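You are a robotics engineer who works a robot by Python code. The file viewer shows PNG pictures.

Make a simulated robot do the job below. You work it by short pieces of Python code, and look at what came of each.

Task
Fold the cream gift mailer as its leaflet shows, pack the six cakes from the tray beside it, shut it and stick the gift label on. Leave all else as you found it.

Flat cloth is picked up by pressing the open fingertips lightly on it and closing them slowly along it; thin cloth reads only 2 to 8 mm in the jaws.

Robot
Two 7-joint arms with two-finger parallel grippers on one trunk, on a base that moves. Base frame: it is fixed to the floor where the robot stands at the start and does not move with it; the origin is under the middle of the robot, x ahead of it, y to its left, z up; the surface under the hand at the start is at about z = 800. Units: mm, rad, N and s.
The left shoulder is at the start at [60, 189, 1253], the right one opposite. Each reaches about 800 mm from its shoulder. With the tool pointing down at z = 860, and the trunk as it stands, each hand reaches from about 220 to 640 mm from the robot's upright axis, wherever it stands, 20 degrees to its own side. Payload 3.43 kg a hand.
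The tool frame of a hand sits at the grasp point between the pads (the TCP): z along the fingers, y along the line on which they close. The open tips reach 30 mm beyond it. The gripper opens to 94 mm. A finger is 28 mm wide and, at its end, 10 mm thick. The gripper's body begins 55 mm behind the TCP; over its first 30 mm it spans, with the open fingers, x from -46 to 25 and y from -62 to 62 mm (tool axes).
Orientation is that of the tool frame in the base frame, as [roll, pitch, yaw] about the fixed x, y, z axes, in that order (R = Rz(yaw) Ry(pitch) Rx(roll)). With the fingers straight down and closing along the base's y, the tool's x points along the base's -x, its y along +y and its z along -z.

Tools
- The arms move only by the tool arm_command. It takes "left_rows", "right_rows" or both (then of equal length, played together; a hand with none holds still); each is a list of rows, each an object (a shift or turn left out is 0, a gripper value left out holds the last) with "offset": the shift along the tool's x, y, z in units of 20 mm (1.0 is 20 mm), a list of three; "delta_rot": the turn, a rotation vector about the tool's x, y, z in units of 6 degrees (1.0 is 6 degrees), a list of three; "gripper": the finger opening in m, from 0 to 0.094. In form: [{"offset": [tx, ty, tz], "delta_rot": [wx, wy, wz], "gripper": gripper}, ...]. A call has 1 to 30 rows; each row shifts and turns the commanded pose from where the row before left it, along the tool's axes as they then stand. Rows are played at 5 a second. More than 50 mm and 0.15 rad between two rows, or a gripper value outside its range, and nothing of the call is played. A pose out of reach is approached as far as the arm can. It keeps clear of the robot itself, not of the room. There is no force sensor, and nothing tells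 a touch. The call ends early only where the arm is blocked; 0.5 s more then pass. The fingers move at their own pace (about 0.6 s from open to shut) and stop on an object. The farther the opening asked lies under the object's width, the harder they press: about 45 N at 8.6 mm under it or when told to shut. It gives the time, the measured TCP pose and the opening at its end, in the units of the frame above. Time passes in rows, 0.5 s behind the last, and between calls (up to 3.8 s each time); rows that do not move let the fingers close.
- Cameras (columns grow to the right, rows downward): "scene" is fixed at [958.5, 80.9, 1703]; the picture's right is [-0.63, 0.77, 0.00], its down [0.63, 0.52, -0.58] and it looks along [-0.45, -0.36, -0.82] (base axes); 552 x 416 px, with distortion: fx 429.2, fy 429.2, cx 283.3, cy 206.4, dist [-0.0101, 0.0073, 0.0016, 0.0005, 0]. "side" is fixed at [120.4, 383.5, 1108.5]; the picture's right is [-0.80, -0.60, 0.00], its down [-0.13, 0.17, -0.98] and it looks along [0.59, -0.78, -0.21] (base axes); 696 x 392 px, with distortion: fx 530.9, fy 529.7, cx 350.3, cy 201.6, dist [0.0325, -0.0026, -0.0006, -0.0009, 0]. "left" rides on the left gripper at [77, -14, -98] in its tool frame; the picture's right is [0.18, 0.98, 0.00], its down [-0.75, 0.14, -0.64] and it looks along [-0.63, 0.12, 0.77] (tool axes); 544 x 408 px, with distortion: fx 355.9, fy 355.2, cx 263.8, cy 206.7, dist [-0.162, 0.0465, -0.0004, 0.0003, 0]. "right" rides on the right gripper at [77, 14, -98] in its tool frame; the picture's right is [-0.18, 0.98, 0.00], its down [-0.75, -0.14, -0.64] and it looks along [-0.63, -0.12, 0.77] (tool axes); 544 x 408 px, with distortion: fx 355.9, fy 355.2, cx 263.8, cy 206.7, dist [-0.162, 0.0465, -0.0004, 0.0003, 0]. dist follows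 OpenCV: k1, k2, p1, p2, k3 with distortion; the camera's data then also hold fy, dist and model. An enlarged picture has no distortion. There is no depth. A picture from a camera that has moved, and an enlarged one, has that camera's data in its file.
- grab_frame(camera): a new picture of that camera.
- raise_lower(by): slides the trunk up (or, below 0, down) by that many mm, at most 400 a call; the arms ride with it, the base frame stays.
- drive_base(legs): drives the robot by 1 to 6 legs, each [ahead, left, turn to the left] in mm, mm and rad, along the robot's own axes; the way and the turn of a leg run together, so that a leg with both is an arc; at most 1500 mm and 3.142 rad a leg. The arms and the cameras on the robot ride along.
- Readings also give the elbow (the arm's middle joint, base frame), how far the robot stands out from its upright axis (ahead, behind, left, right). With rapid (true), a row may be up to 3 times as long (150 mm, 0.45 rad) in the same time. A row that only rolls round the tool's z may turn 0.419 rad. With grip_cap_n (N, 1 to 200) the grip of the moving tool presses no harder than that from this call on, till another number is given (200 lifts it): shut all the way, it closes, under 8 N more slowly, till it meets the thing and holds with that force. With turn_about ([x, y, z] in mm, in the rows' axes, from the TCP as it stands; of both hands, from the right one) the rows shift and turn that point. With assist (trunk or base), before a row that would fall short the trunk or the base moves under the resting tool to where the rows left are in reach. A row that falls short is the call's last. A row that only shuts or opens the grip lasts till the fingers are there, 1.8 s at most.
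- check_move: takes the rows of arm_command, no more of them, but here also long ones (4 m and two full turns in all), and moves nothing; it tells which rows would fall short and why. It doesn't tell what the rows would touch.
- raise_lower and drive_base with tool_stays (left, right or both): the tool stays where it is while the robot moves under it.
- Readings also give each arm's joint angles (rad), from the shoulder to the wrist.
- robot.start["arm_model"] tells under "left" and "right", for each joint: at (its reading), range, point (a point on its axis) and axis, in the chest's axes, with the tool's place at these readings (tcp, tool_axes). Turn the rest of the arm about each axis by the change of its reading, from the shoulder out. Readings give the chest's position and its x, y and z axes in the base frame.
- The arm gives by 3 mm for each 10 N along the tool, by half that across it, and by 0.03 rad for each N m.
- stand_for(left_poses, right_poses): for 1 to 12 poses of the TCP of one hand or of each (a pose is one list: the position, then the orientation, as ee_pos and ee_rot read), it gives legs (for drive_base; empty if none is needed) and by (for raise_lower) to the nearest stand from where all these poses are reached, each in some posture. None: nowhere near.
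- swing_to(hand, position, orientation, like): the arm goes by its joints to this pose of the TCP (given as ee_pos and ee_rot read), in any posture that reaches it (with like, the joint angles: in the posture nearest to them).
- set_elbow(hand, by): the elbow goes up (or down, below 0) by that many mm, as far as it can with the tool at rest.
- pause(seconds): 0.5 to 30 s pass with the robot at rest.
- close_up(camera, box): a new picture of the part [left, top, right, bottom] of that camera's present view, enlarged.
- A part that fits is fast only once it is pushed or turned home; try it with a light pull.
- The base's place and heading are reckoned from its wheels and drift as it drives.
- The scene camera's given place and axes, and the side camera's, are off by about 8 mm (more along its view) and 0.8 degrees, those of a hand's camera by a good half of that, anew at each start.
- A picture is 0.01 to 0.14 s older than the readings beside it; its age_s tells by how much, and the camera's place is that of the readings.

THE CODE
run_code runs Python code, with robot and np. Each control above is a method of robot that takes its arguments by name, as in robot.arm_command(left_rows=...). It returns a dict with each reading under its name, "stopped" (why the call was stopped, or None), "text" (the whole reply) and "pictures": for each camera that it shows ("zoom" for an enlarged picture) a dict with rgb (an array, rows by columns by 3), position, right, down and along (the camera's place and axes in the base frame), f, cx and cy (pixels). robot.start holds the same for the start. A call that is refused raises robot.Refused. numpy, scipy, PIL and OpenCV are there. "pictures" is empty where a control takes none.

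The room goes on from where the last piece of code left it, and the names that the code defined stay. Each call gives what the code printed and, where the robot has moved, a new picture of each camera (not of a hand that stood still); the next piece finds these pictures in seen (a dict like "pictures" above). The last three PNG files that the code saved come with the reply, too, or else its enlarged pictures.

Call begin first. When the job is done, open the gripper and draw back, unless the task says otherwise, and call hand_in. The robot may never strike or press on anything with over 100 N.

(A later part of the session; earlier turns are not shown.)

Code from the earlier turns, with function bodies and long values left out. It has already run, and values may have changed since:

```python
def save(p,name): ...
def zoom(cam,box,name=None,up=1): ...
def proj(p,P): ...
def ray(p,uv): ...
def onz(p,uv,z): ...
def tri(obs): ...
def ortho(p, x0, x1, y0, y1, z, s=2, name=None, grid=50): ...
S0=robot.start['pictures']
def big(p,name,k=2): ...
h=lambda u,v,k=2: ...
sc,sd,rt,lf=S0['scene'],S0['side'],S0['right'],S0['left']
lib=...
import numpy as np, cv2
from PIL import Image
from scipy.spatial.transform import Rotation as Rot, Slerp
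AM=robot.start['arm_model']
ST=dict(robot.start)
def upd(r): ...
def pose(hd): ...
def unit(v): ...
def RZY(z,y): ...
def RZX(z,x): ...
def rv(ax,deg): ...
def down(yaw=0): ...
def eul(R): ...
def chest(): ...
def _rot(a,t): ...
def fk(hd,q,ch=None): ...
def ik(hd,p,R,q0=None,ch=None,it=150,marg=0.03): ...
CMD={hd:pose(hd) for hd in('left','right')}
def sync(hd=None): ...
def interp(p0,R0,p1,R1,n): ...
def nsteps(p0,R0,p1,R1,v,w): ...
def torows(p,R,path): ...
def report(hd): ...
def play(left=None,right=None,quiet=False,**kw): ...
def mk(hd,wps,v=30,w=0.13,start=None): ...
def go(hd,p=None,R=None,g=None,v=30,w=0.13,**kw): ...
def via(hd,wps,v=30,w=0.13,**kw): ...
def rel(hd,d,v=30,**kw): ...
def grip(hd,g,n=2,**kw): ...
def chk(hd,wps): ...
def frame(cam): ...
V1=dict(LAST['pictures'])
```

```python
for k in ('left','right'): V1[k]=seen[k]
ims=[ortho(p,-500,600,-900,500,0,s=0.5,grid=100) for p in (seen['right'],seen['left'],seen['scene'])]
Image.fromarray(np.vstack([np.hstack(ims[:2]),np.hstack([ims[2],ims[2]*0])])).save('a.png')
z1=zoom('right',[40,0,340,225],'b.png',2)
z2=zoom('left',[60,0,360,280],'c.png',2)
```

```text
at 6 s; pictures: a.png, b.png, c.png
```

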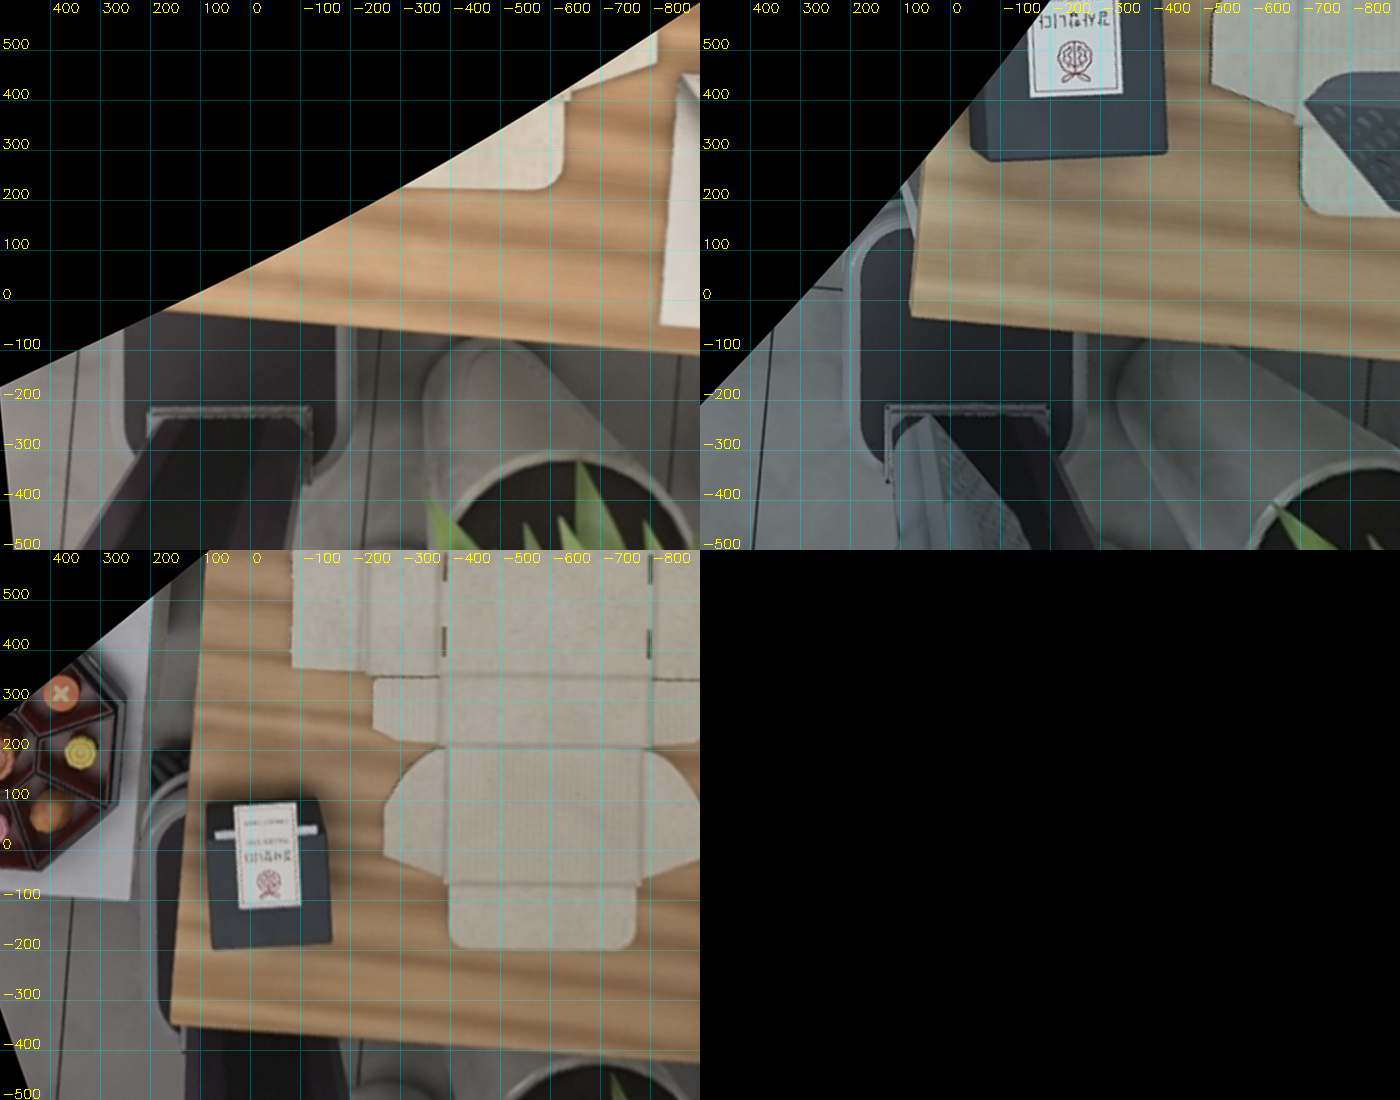

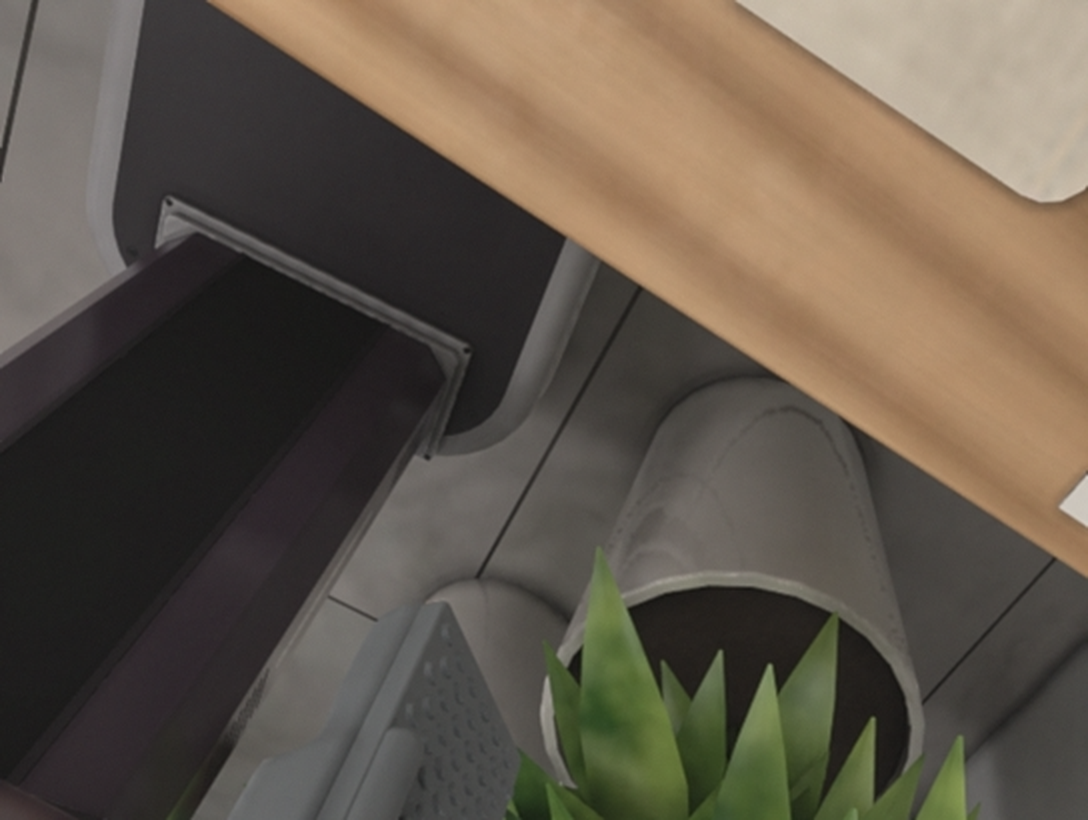

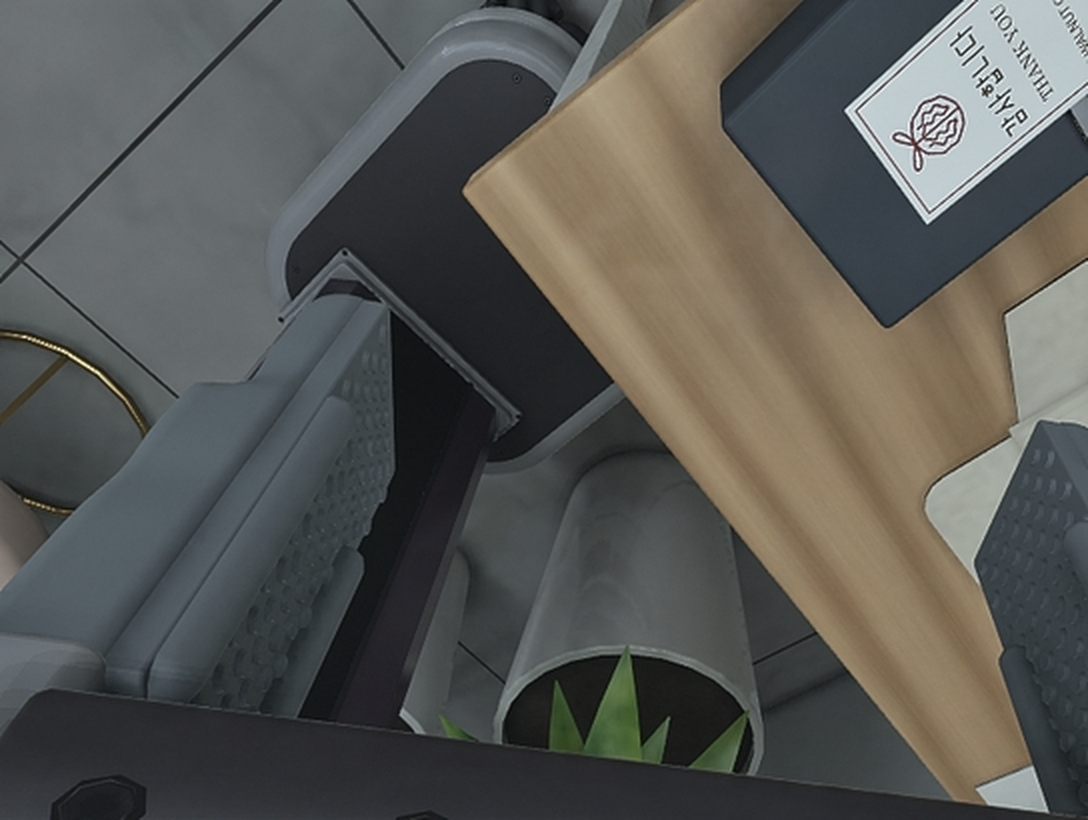

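```python
Rv=rv([0,0,1],-50)@rv([0,1,0],-18)@down(0)
print(Rv[:,2])
wps=[([330,250,1150],down(-70)),([200,380,1050],down(-50)),([150,380,880],Rv)]
print(chk('left',wps))
q=None
for p,R in wps:
    q,e1,e2=ik('left',np.array(p,float),R,q); print(q,e1,e2,fk('left',q)[2][3])
```

```text
[ 0.199 -0.237 -0.951]
every row is in reach
[ 0.222  0.001  0.387  2.137 -0.001  0.618 -1.443] 0.024491742352518026 0.0012650439671632483 [ 149.44   209.419 1555.42 ]
[ 0.937  0.118  0.623  2.209 -0.003  0.191 -1.807] 0.038653767695869944 0.0041984844899205604 [ 149.256  311.224 1514.047]
[ 1.368  0.261  1.574  1.215  0.716  0.377 -2.945] 0.0005759793786891558 0.00014846847291027256 [  97.065  370.452 1341.213]
at 6 s; pictures: scene, side
```

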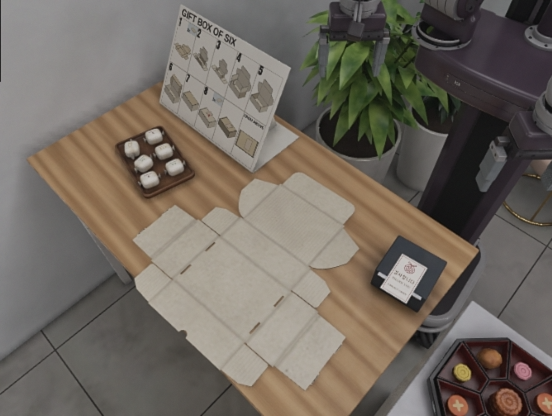

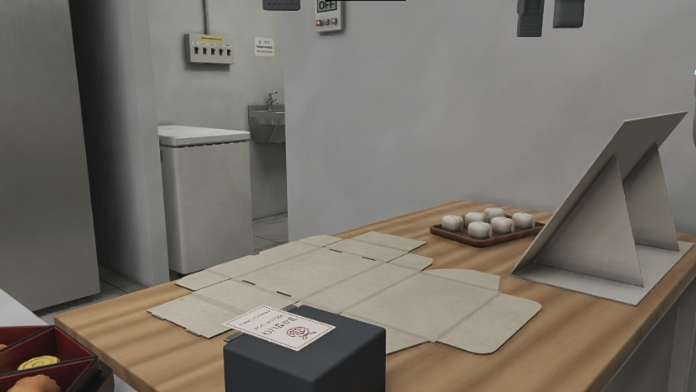

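```python
via('left',[([400,150,1200],down(-70)),([400,150,1200],down(0)),([380,200,1200],down(70)),([380,200,1200],down(135))])
```

```text
left t 15.2 pos [ 379.6  200.7 1200. ] err [-0.4  0.7  0. ] rerr [-0.3  0.   0.3] grip 93.9 q [0.04 0.04 0.3  1.94 0.01 0.86 2.32]
at 15 s; pictures: scene, left, side
```

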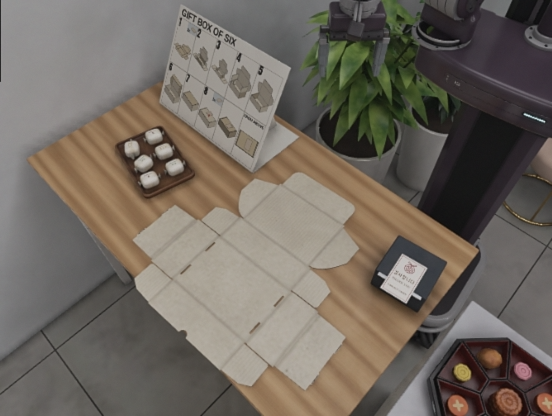

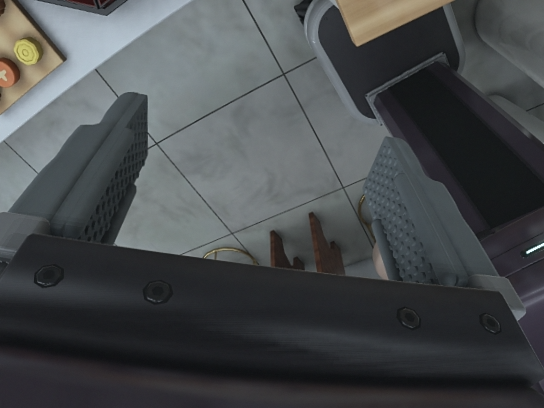

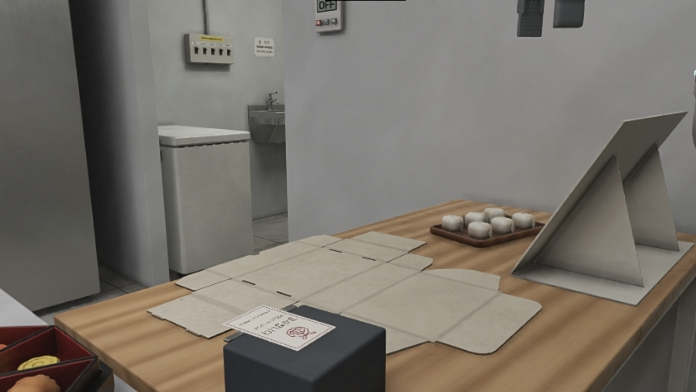

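```python
via('left',[([380,200,1200],down(60)),([330,240,1150],down(-10)),([240,270,1000],down(-50)),([230,280,830],rv([0,0,1],-55)@rv([0,1,0],-10)@down(0))])
p=LAST['pictures']['left']
big(p,'a.png',2)
ortho(p,-300,1000,-1000,400,0,s=0.7,grid=100,name='b.png')
```

```text
left t 23.0 pos [228.3 279.5 829.5] err [-1.7 -0.5 -0.5] rerr [0. 0. 0.] grip 93.9 q [ 0.68  0.78  1.01  1.73 -0.45 -0.41 -1.23]
Traceback (most recent call last):
  File "code12", line 3, in <module>
    p=LAST['pictures']['left']
      ~~~~~~~~~~~~~~~~^^^^^^^^
KeyError: 'left'
at 23 s; pictures: scene, left, side
```

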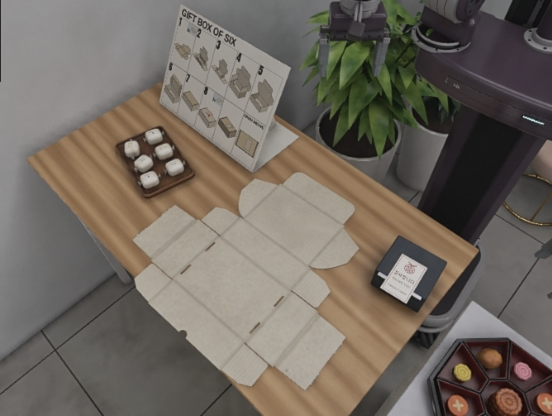

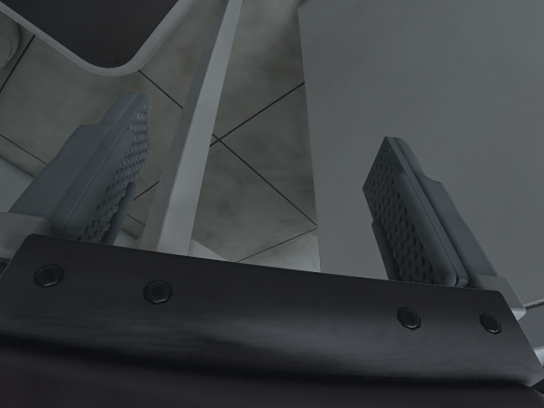

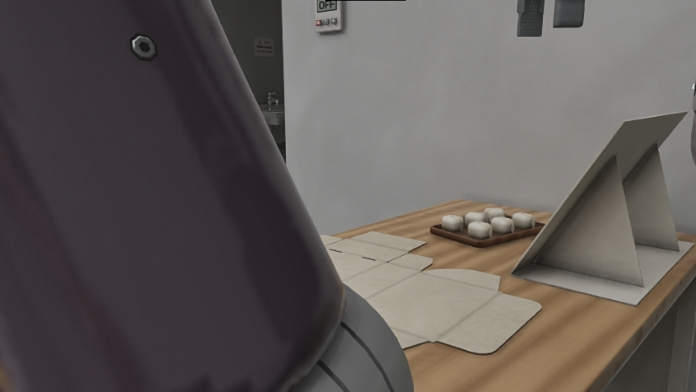

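```python
p=seen['left']
a=ortho(p,-300,1000,-1000,400,0,s=0.6,grid=100)
go('left',[230,270,830],rv([0,0,1],-85)@rv([0,1,0],-10)@down(0))
p2=frame('left')
b=ortho(p2,-300,1000,-1000,400,0,s=0.6,grid=100)
Image.fromarray(np.clip(np.hstack([a,b]).astype(int)*2,0,255).astype(np.uint8)).save('a.png')
```

```text
left t 24.4 pos [229.4 269.5 830.3] err [-0.6 -0.5  0.3] rerr [ 0.3 -0.2 -0.3] grip 93.9 q [ 0.61  0.75  1.05  1.67 -0.56 -0.28 -1.56]
at 24 s; pictures: scene, left, side, a.png
```

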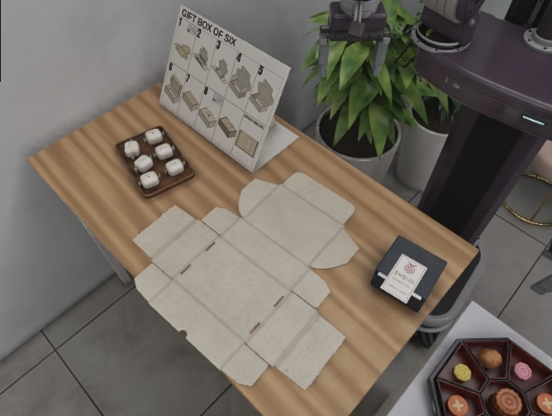

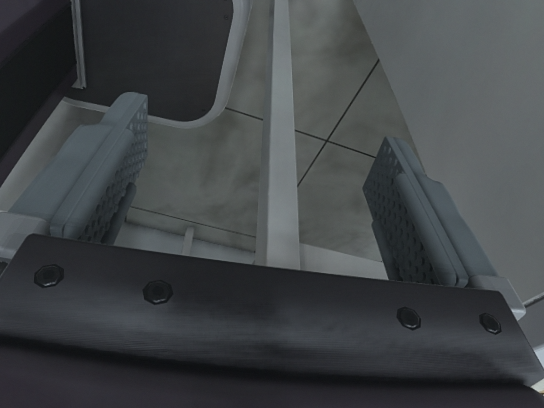

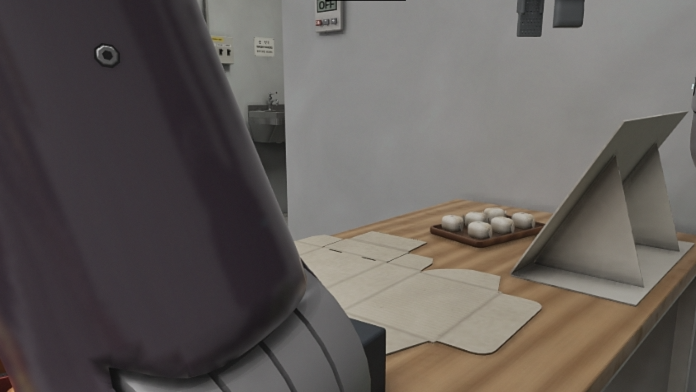

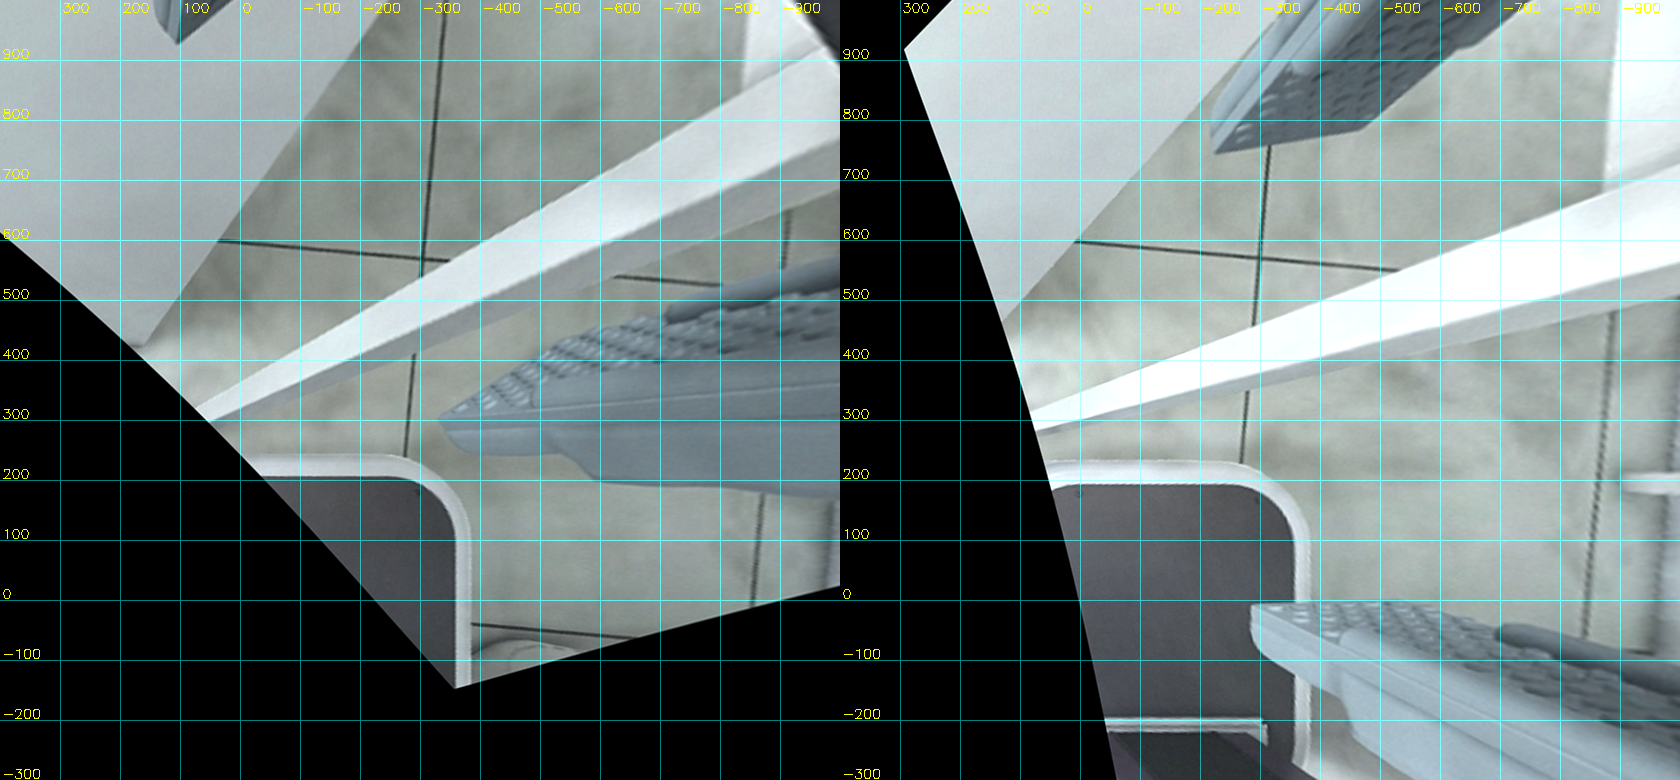

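```python
go('left',[230,280,880],rv([0,0,1],-85)@rv([0,1,0],15)@down(0))
p2=frame('left')
b=ortho(p2,-300,600,-700,500,0,s=1,grid=50)
Image.fromarray(np.clip(b.astype(int)*1.6,0,255).astype(np.uint8)).save('a.png')
print(p2['position'])
ortho(z1,-500,100,-800,100,0,s=1,grid=50,name='b.png'); print(z1['position'])
```

```text
left t 25.7 pos [228.7 279.  879.8] err [-1.3 -1.  -0.2] rerr [-0.   0.3 -0. ] grip 93.9 q [ 0.22  0.47  1.19  1.79  0.67 -0.43 -2.33]
[209.9 327.4 993.2]
[ 397.  -224.3 1298.7]
at 26 s; pictures: scene, left, side, a.png, b.png
```

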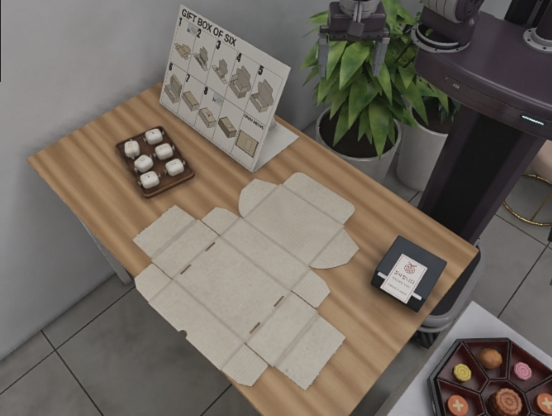

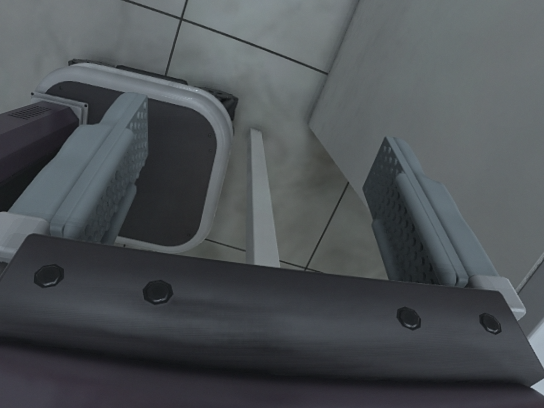

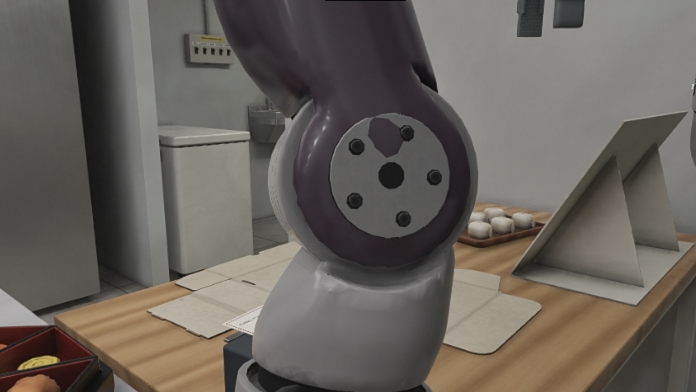

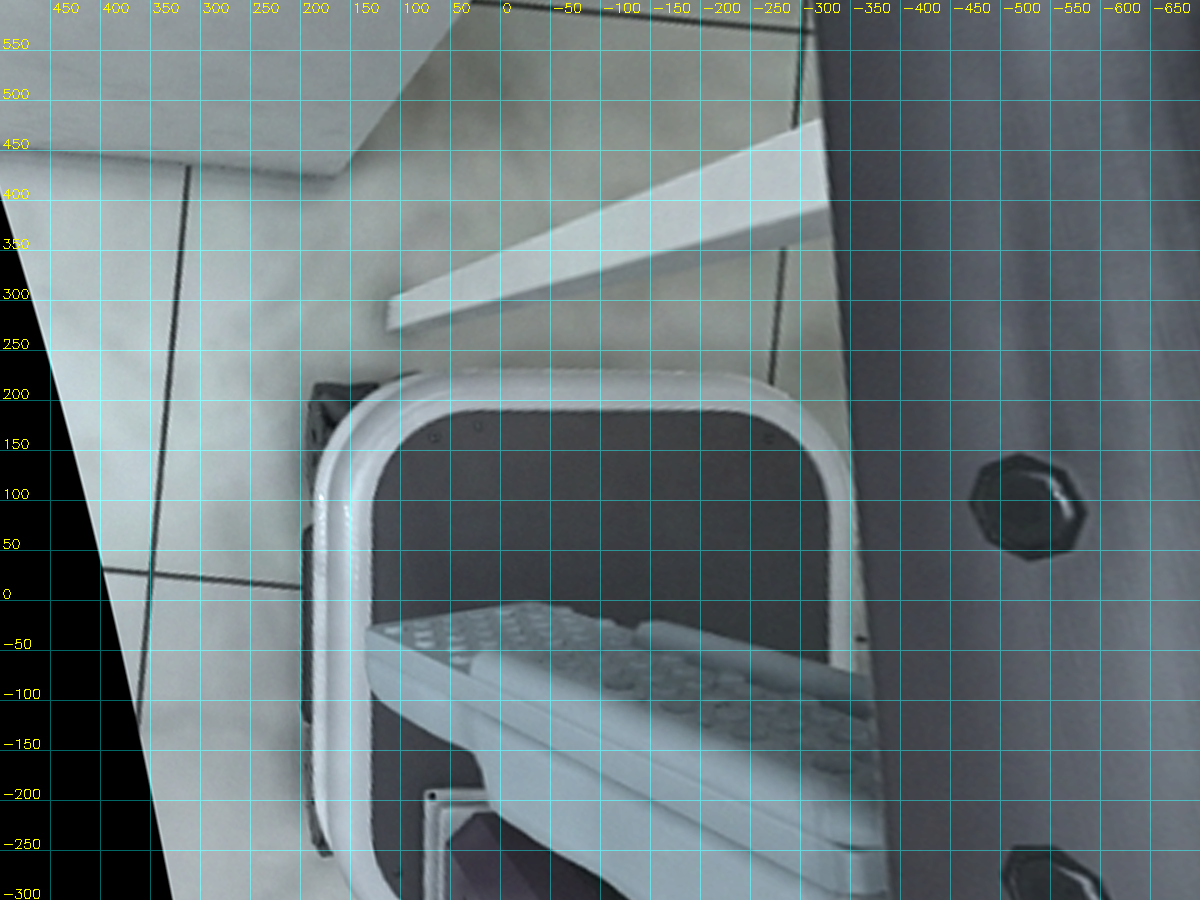

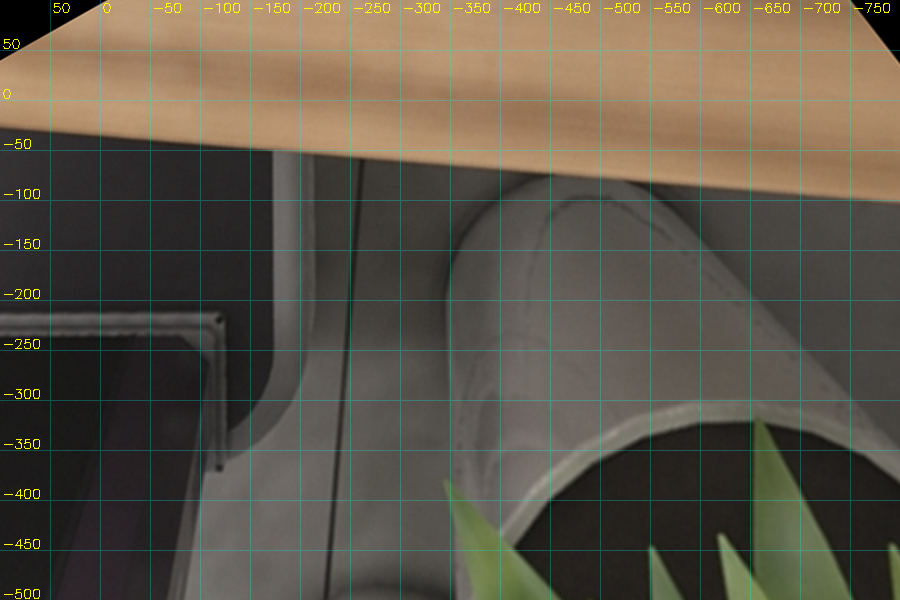

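```python
via('left',[([240,270,1000],down(-50)),([330,240,1150],down(-10)),([370,200,1200],down(0))])
via('right',[([330,-264,1200],down(-70)),([370,-200,1200],down(0))])
print(tri([(sc,h(580,136)),(sd,h(1247,241))]),tri([(sc,h(363,10)),(sd,h(1372,224))]))
print(tri([(sc,h(508,342)),(sd,h(1023,549))]),tri([(sc,h(598,273)),(sd,h(1272,611))]))
def clr(c,th):
    R=rv([0,0,1],th)[:2,:2]
    def d(p):
        l=np.abs(R.T@(np.array(p)-c))-np.array([230,215])+25
        return np.linalg.norm(np.maximum(l,0))+min(l.max(),0)-25
    return round(min(d(p) for p in[(270,78),(270,112),(303,78),(303,112)])),round(d((-200,-478))-150)
path=[((4,-1),0),((-25,-75),0),((-25,-75),-30),((-20,-85),-30),((225,-240),-30),((225,-240),0),((225,-270),0)]
for (a,ta),(b,tb) in zip(path,path[1:]):
    print([clr(np.array(a)*(1-s)+np.array(b)*s,ta*(1-s)+tb*s) for s in np.linspace(0,1,7)])
```

```text
left t 29.8 pos [ 369.5  198.8 1201.3] err [-0.5 -1.2  1.3] rerr [ 0.1 -0.1  0. ] grip 93.9 q [ 0.03  0.07  0.18  2.05 -0.    0.84 -0.03]
right t 34.2 pos [ 368.8 -199.4 1201.7] err [-1.2  0.6  1.7] rerr [ 0.  -0.2  0.3] grip 94.3 q [ 0.03 -0.04  0.39  1.94  0.    0.86 -0.04]
(array([ 274.534, -455.164, 1058.462]), array([6.109, 6.109])) (array([ 241.299, -871.115, 1054.738]), array([7.363, 7.363]))
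(array([ 419.376, -463.757,  797.254]), array([3.12, 3.12])) (array([ 231.408, -452.8  ,  792.529]), array([5.118, 5.118]))
[(36, 112), (41, 100), (46, 87), (50, 75), (55, 63), (60, 50), (65, 38)]
[(65, 38), (51, 52), (35, 62), (28, 70), (33, 74), (48, 74), (65, 72)]
[(65, 72), (66, 70), (67, 69), (68, 68), (69, 67), (70, 66), (71, 65)]
[(71, 65), (73, 63), (75, 61), (77, 59), (79, 58), (81, 56), (83, 58)]
[(83, 58), (92, 45), (99, 37), (104, 33), (106, 34), (106, 40), (103, 50)]
[(103, 50), (108, 49), (113, 48), (118, 47), (123, 47), (128, 46), (133, 46)]
at 34 s; pictures: scene, right, left, side
```

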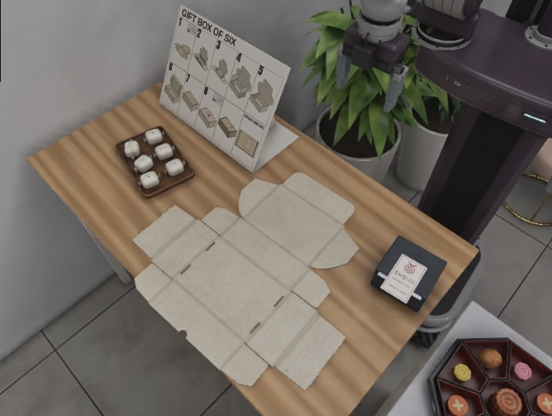

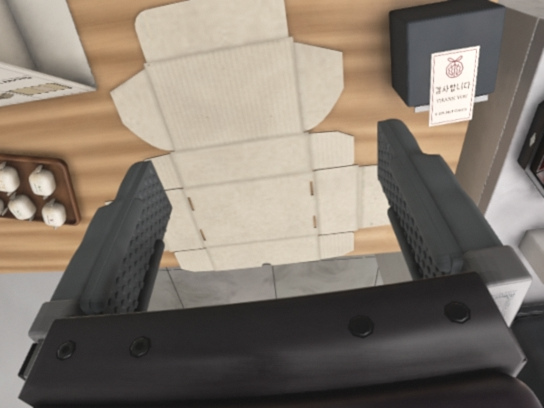

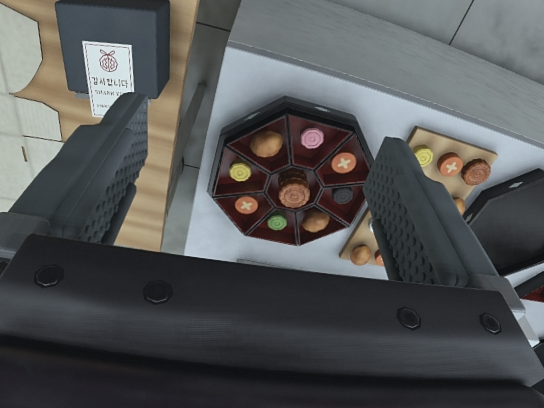

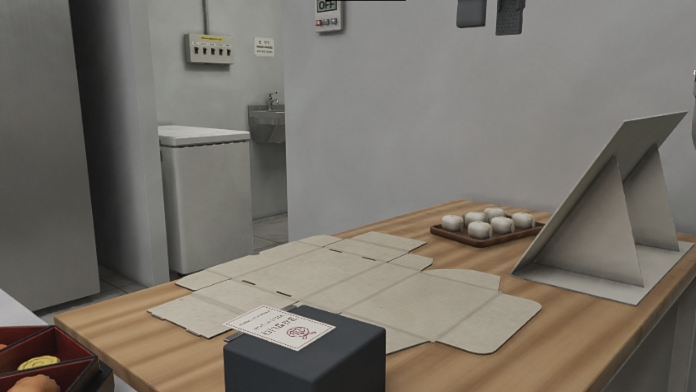

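```python
print(ST['chest position'],ST['robot x, y, heading'])
def base(legs,**kw):
    r=upd(robot.drive_base(legs=legs,**kw)); sync(); print(r['stopped'],ST['robot x, y, heading'],ST['chest position']); return r
def trunk(by,**kw):
    r=upd(robot.raise_lower(by=by,**kw)); sync(); print(r['stopped'],ST['chest position'],ST['trunk travel left (down, up)']); return r
trunk(110)
r=base([[-30,-78,0],[0,0,float(np.radians(-30))]])
print(r['text'])
```

```text
[1.1, -0.7, 1260.0] [4.2, -0.9, -0.0]
None [1.0, 1.0, 1369.7] [-942.0, 48.0]
stopped in leg 1: the robot was blocked; the commanded pose is now the measured one [-10.6, -24.0, -0.0] [-7.9, -23.9, 1371.0]
t: 39.9
left_ee_pos: [358.9, 175.1, 1310.4]
left_ee_rot: [3.141, 0.001, 3.139]
left_gripper_width: 93.9
left_joint angles: [0.035, 0.042, 0.237, 2.028, 0.0, 0.833, -0.037]
left_elbow: [134.1, 169.7, 1673.0]
right_ee_pos: [358.6, -224.6, 1311.6]
right_ee_rot: [-3.141, 0.003, -3.14]
right_gripper_width: 94.3
right_joint angles: [0.033, -0.047, 0.391, 1.939, 0.0, 0.853, -0.037]
right_elbow: [126.3, -217.3, 1669.0]
trunk travel left (down, up): [-943.0, 47.0]
robot x, y, heading: [-10.6, -24.0, -0.0]
stands out: [415.0, 231.0, 262.0, 261.0]
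chest position: [-7.9, -23.9, 1371.0]
chest axes: [[1.0, -0.0011, -0.0009], [0.0011, 1.0, 0.0], [0.0009, 0.0, 1.0]]
stopped in leg 1: the robot was blocked; the commanded pose is now the measured one
at 40 s; pictures: scene, right, left, side
```

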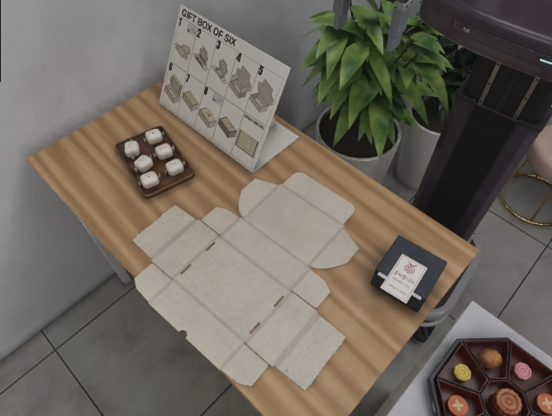

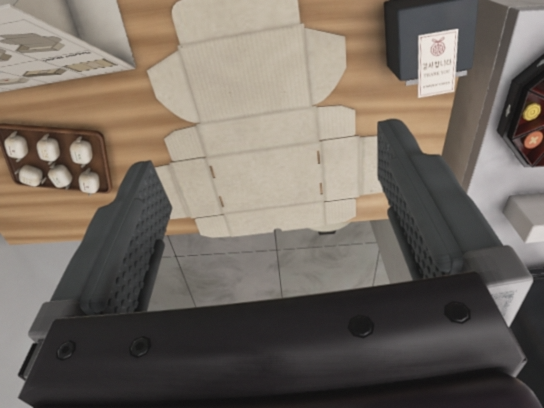

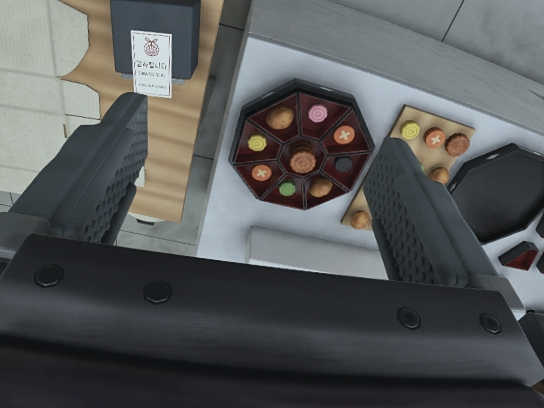

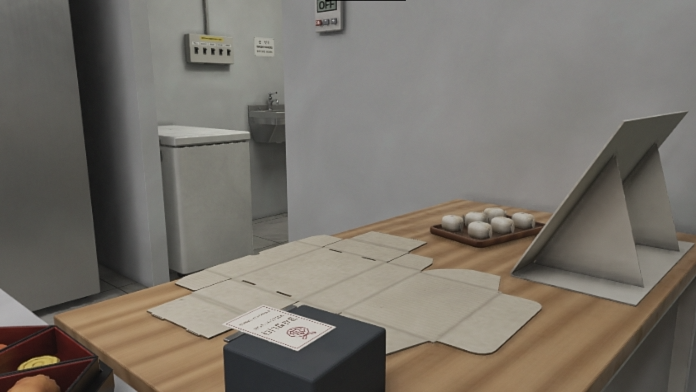

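```python
a=S0['scene']['rgb'][0:230,290:552]; b=seen['scene']['rgb'][0:230,290:552]
d=np.clip(np.abs(a.astype(int)-b.astype(int))*4,0,255).astype(np.uint8)
Image.fromarray(np.hstack([a,b,d])).resize((262*6,460),Image.BICUBIC).save('a.png')
via('right',[([300,-300,1300],down(-70)),([250,-330,1300],rv([0,0,1],-150)@rv([0,1,0],5)@down(0))])
big(frame('right'),'b.png')
```

```text
right t 44.5 pos [ 249.3 -329.8 1299.6] err [-0.7  0.2 -0.4] rerr [ 0.2  0.1 -0. ] grip 94.3 q [ 0.6  -0.24  0.36  2.3   0.13  0.69  1.92]
at 45 s; pictures: scene, right, side, a.png, b.png
```

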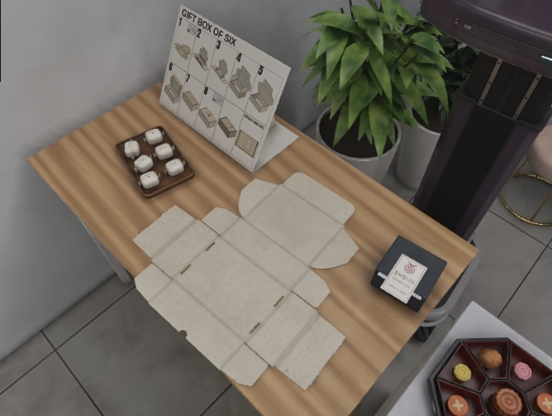

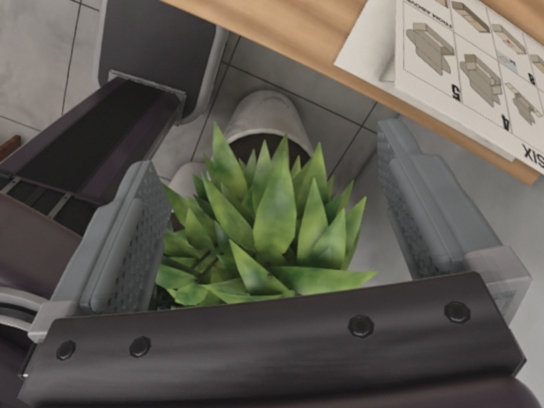

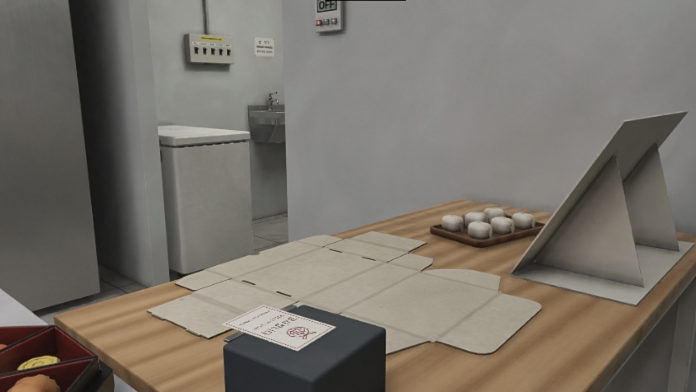

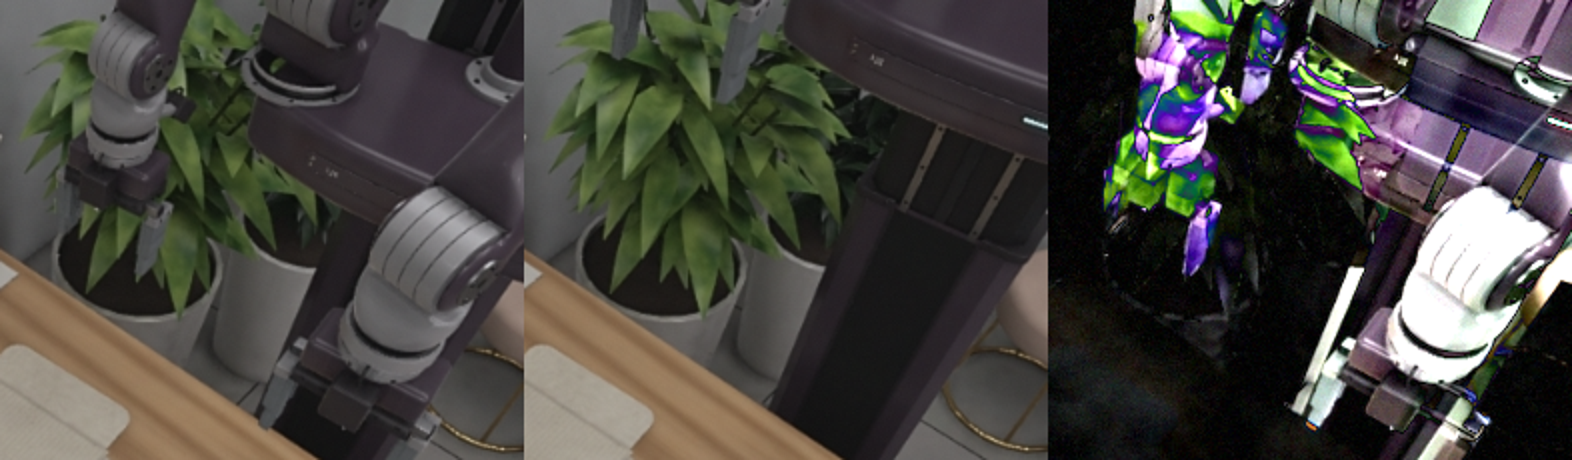

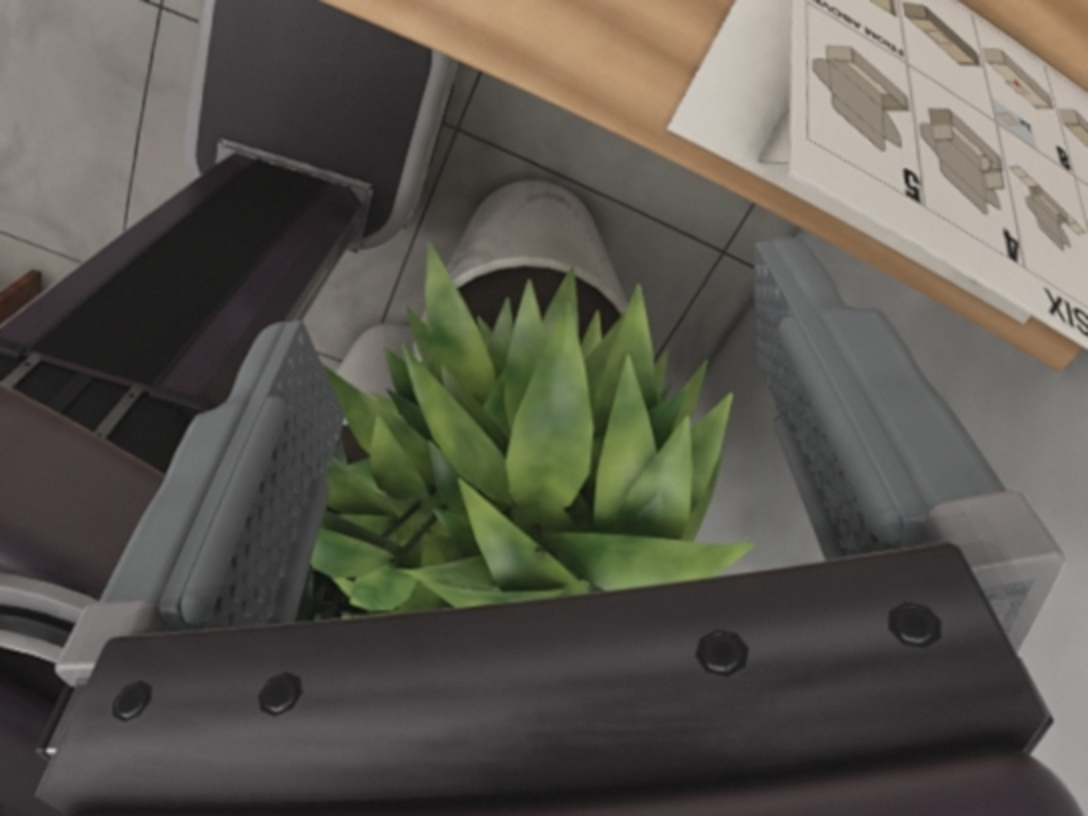

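```python
via('right',[([300,-300,1300],down(-70)),([350,-224,1310],down(0))],quiet=True)
PAN=[]
grip('left',94,quiet=True)
for yaw,p in [(-10,[480,200,1400]),(35,[440,380,1400]),(80,[250,560,1400]),(125,[60,600,1400])]:
    R=rv([0,0,1],yaw)@rv([0,1,0],-38)@down(0)
    t=chk('left',[(p,R)]); print(t)
    if not t.startswith('every'): break
    go('left',p,R)
    PAN.append(frame('left'))
ims=[np.clip(q['rgb'][:300][::-1,::-1].astype(float)*1.3,0,255).astype(np.uint8) for q in PAN]
while len(ims)<4: ims.append(ims[0]*0)
Image.fromarray(np.vstack([np.hstack(ims[1::-1]),np.hstack(ims[:1:-1])])).resize((1632,900),Image.BICUBIC).save('a.png')
```

```text
every row is in reach
left t 51.5 pos [ 481.3  202.1 1401.6] err [1.3 2.1 1.6] rerr [-0.1 -0.   0.1] grip 93.9 q [ 0.19 -0.09  0.36  1.85  0.54  0.44 -0.79]
every row is in reach
left t 53.9 pos [ 439.7  379.5 1399.8] err [-0.3 -0.5 -0.2] rerr [-0.3 -0.2 -0.1] grip 93.9 q [ 0.47 -0.03  0.29  1.87 -0.24  0.36  0.35]
every row is in reach
left t 56.3 pos [ 248.5  561.  1400.3] err [-1.5  1.   0.3] rerr [-0.2 -0.3 -0. ] grip 93.9 q [ 1.   -0.06  0.37  1.8  -0.55  0.46  0.83]
every row is in reach
left t 58.3 pos [  59.5  598.8 1399.6] err [-0.5 -1.2 -0.4] rerr [-0.4 -0.   0.2] grip 93.9 q [ 1.34 -0.03  0.44  1.68 -0.76  0.74  1.34]
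at 58 s; pictures: scene, right, left, side, a.png
```

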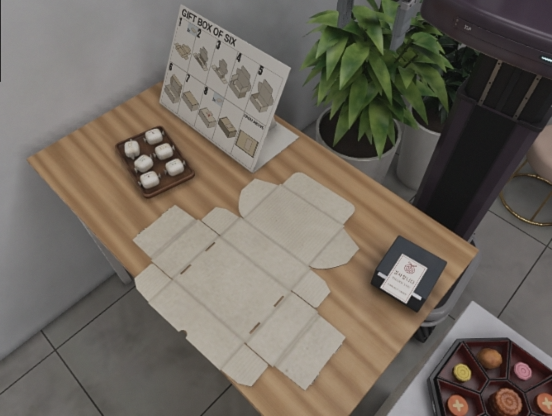

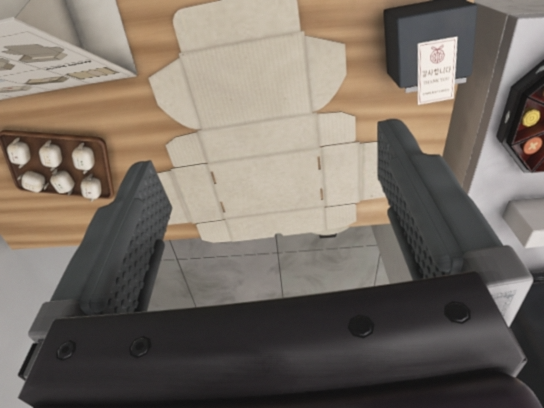

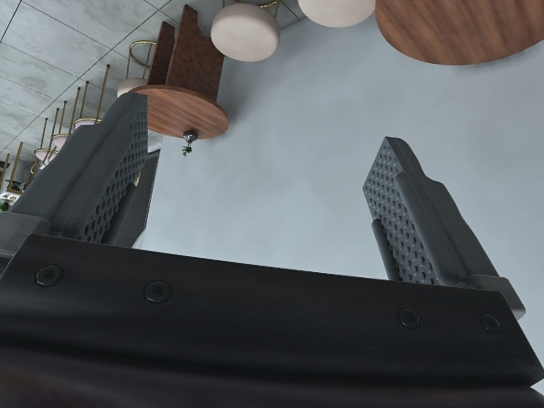

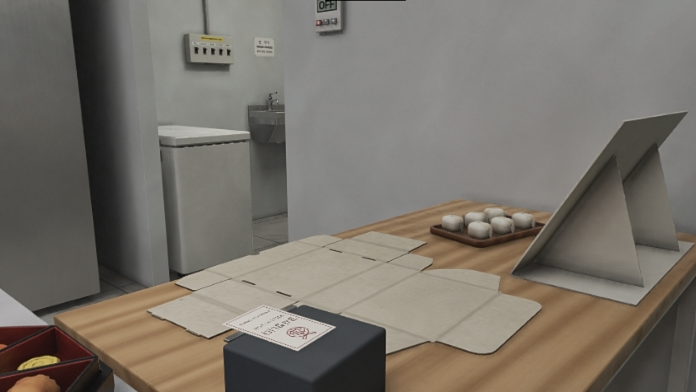

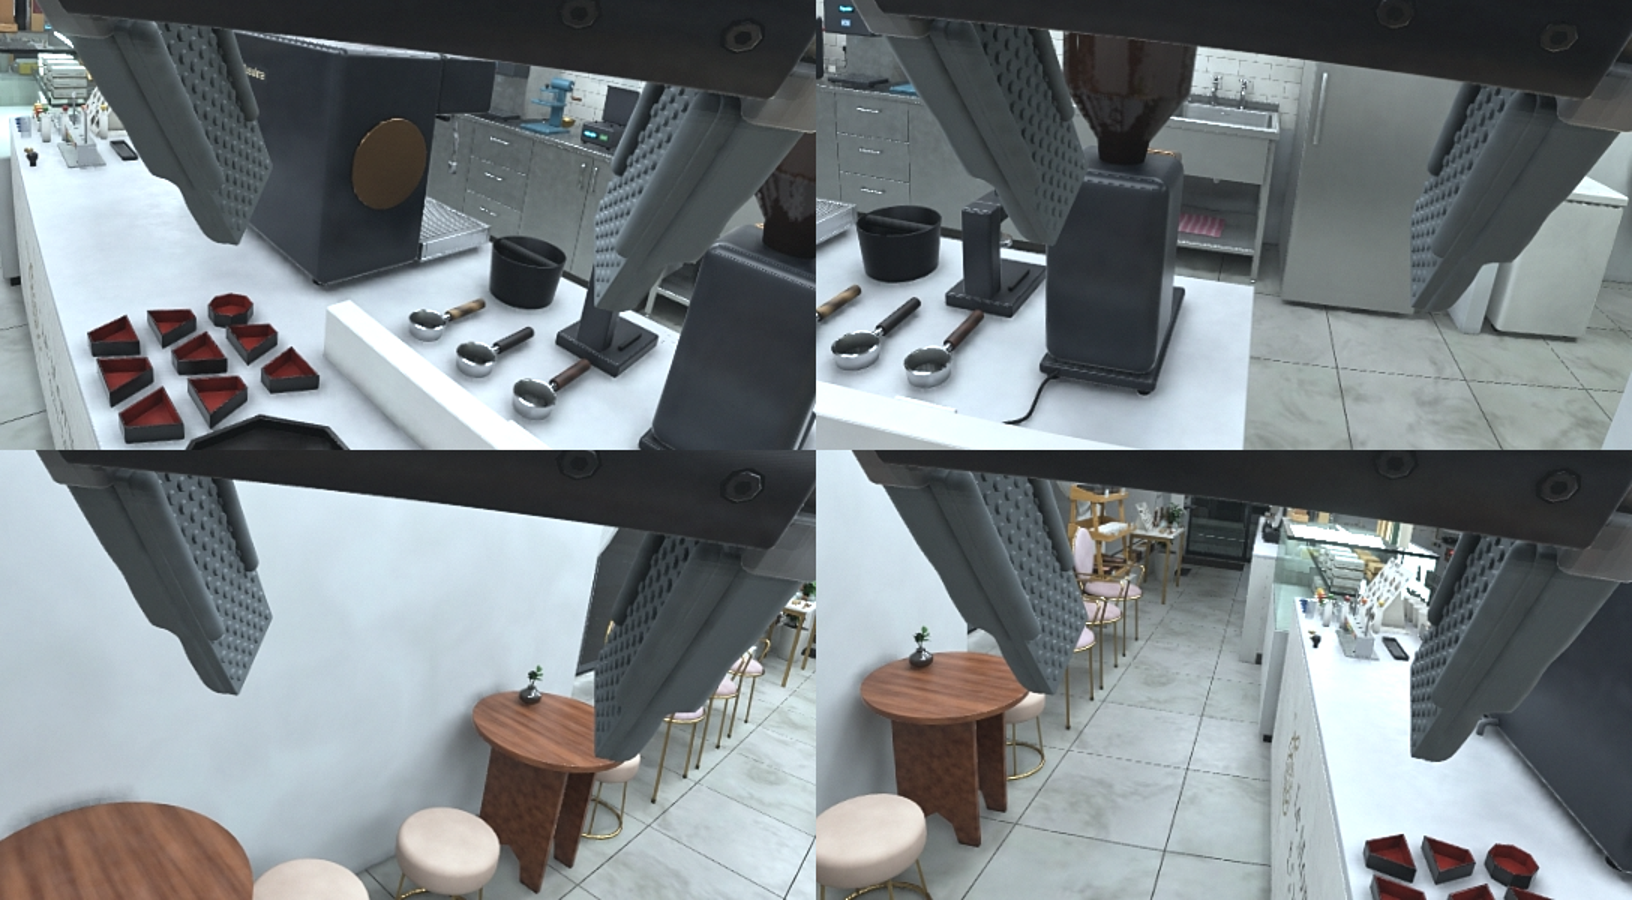

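```python
pr=seen['right']
go('left',[-30,520,1480],rv([0,0,1],75)@rv([0,1,0],-50)@down(0))
p=frame('left')
z=zoom('left',[140,40,380,220])
Image.fromarray(np.clip(z['rgb'][::-1,::-1]*1.3,0,255).astype(np.uint8)).resize((1088,816),Image.BICUBIC).save('a.png')
PL=p
zp=zoom('scene',[295,0,455,190],'b.png',2)
```

```text
left t 60.8 pos [ -31.6  519.7 1479.8] err [-1.6 -0.3 -0.2] rerr [-0.1  0.   0.1] grip 93.9 q [ 2.11 -0.33  0.28  2.05  0.99  0.71 -1.44]
at 61 s; pictures: scene, left, side, a.png, b.png
```

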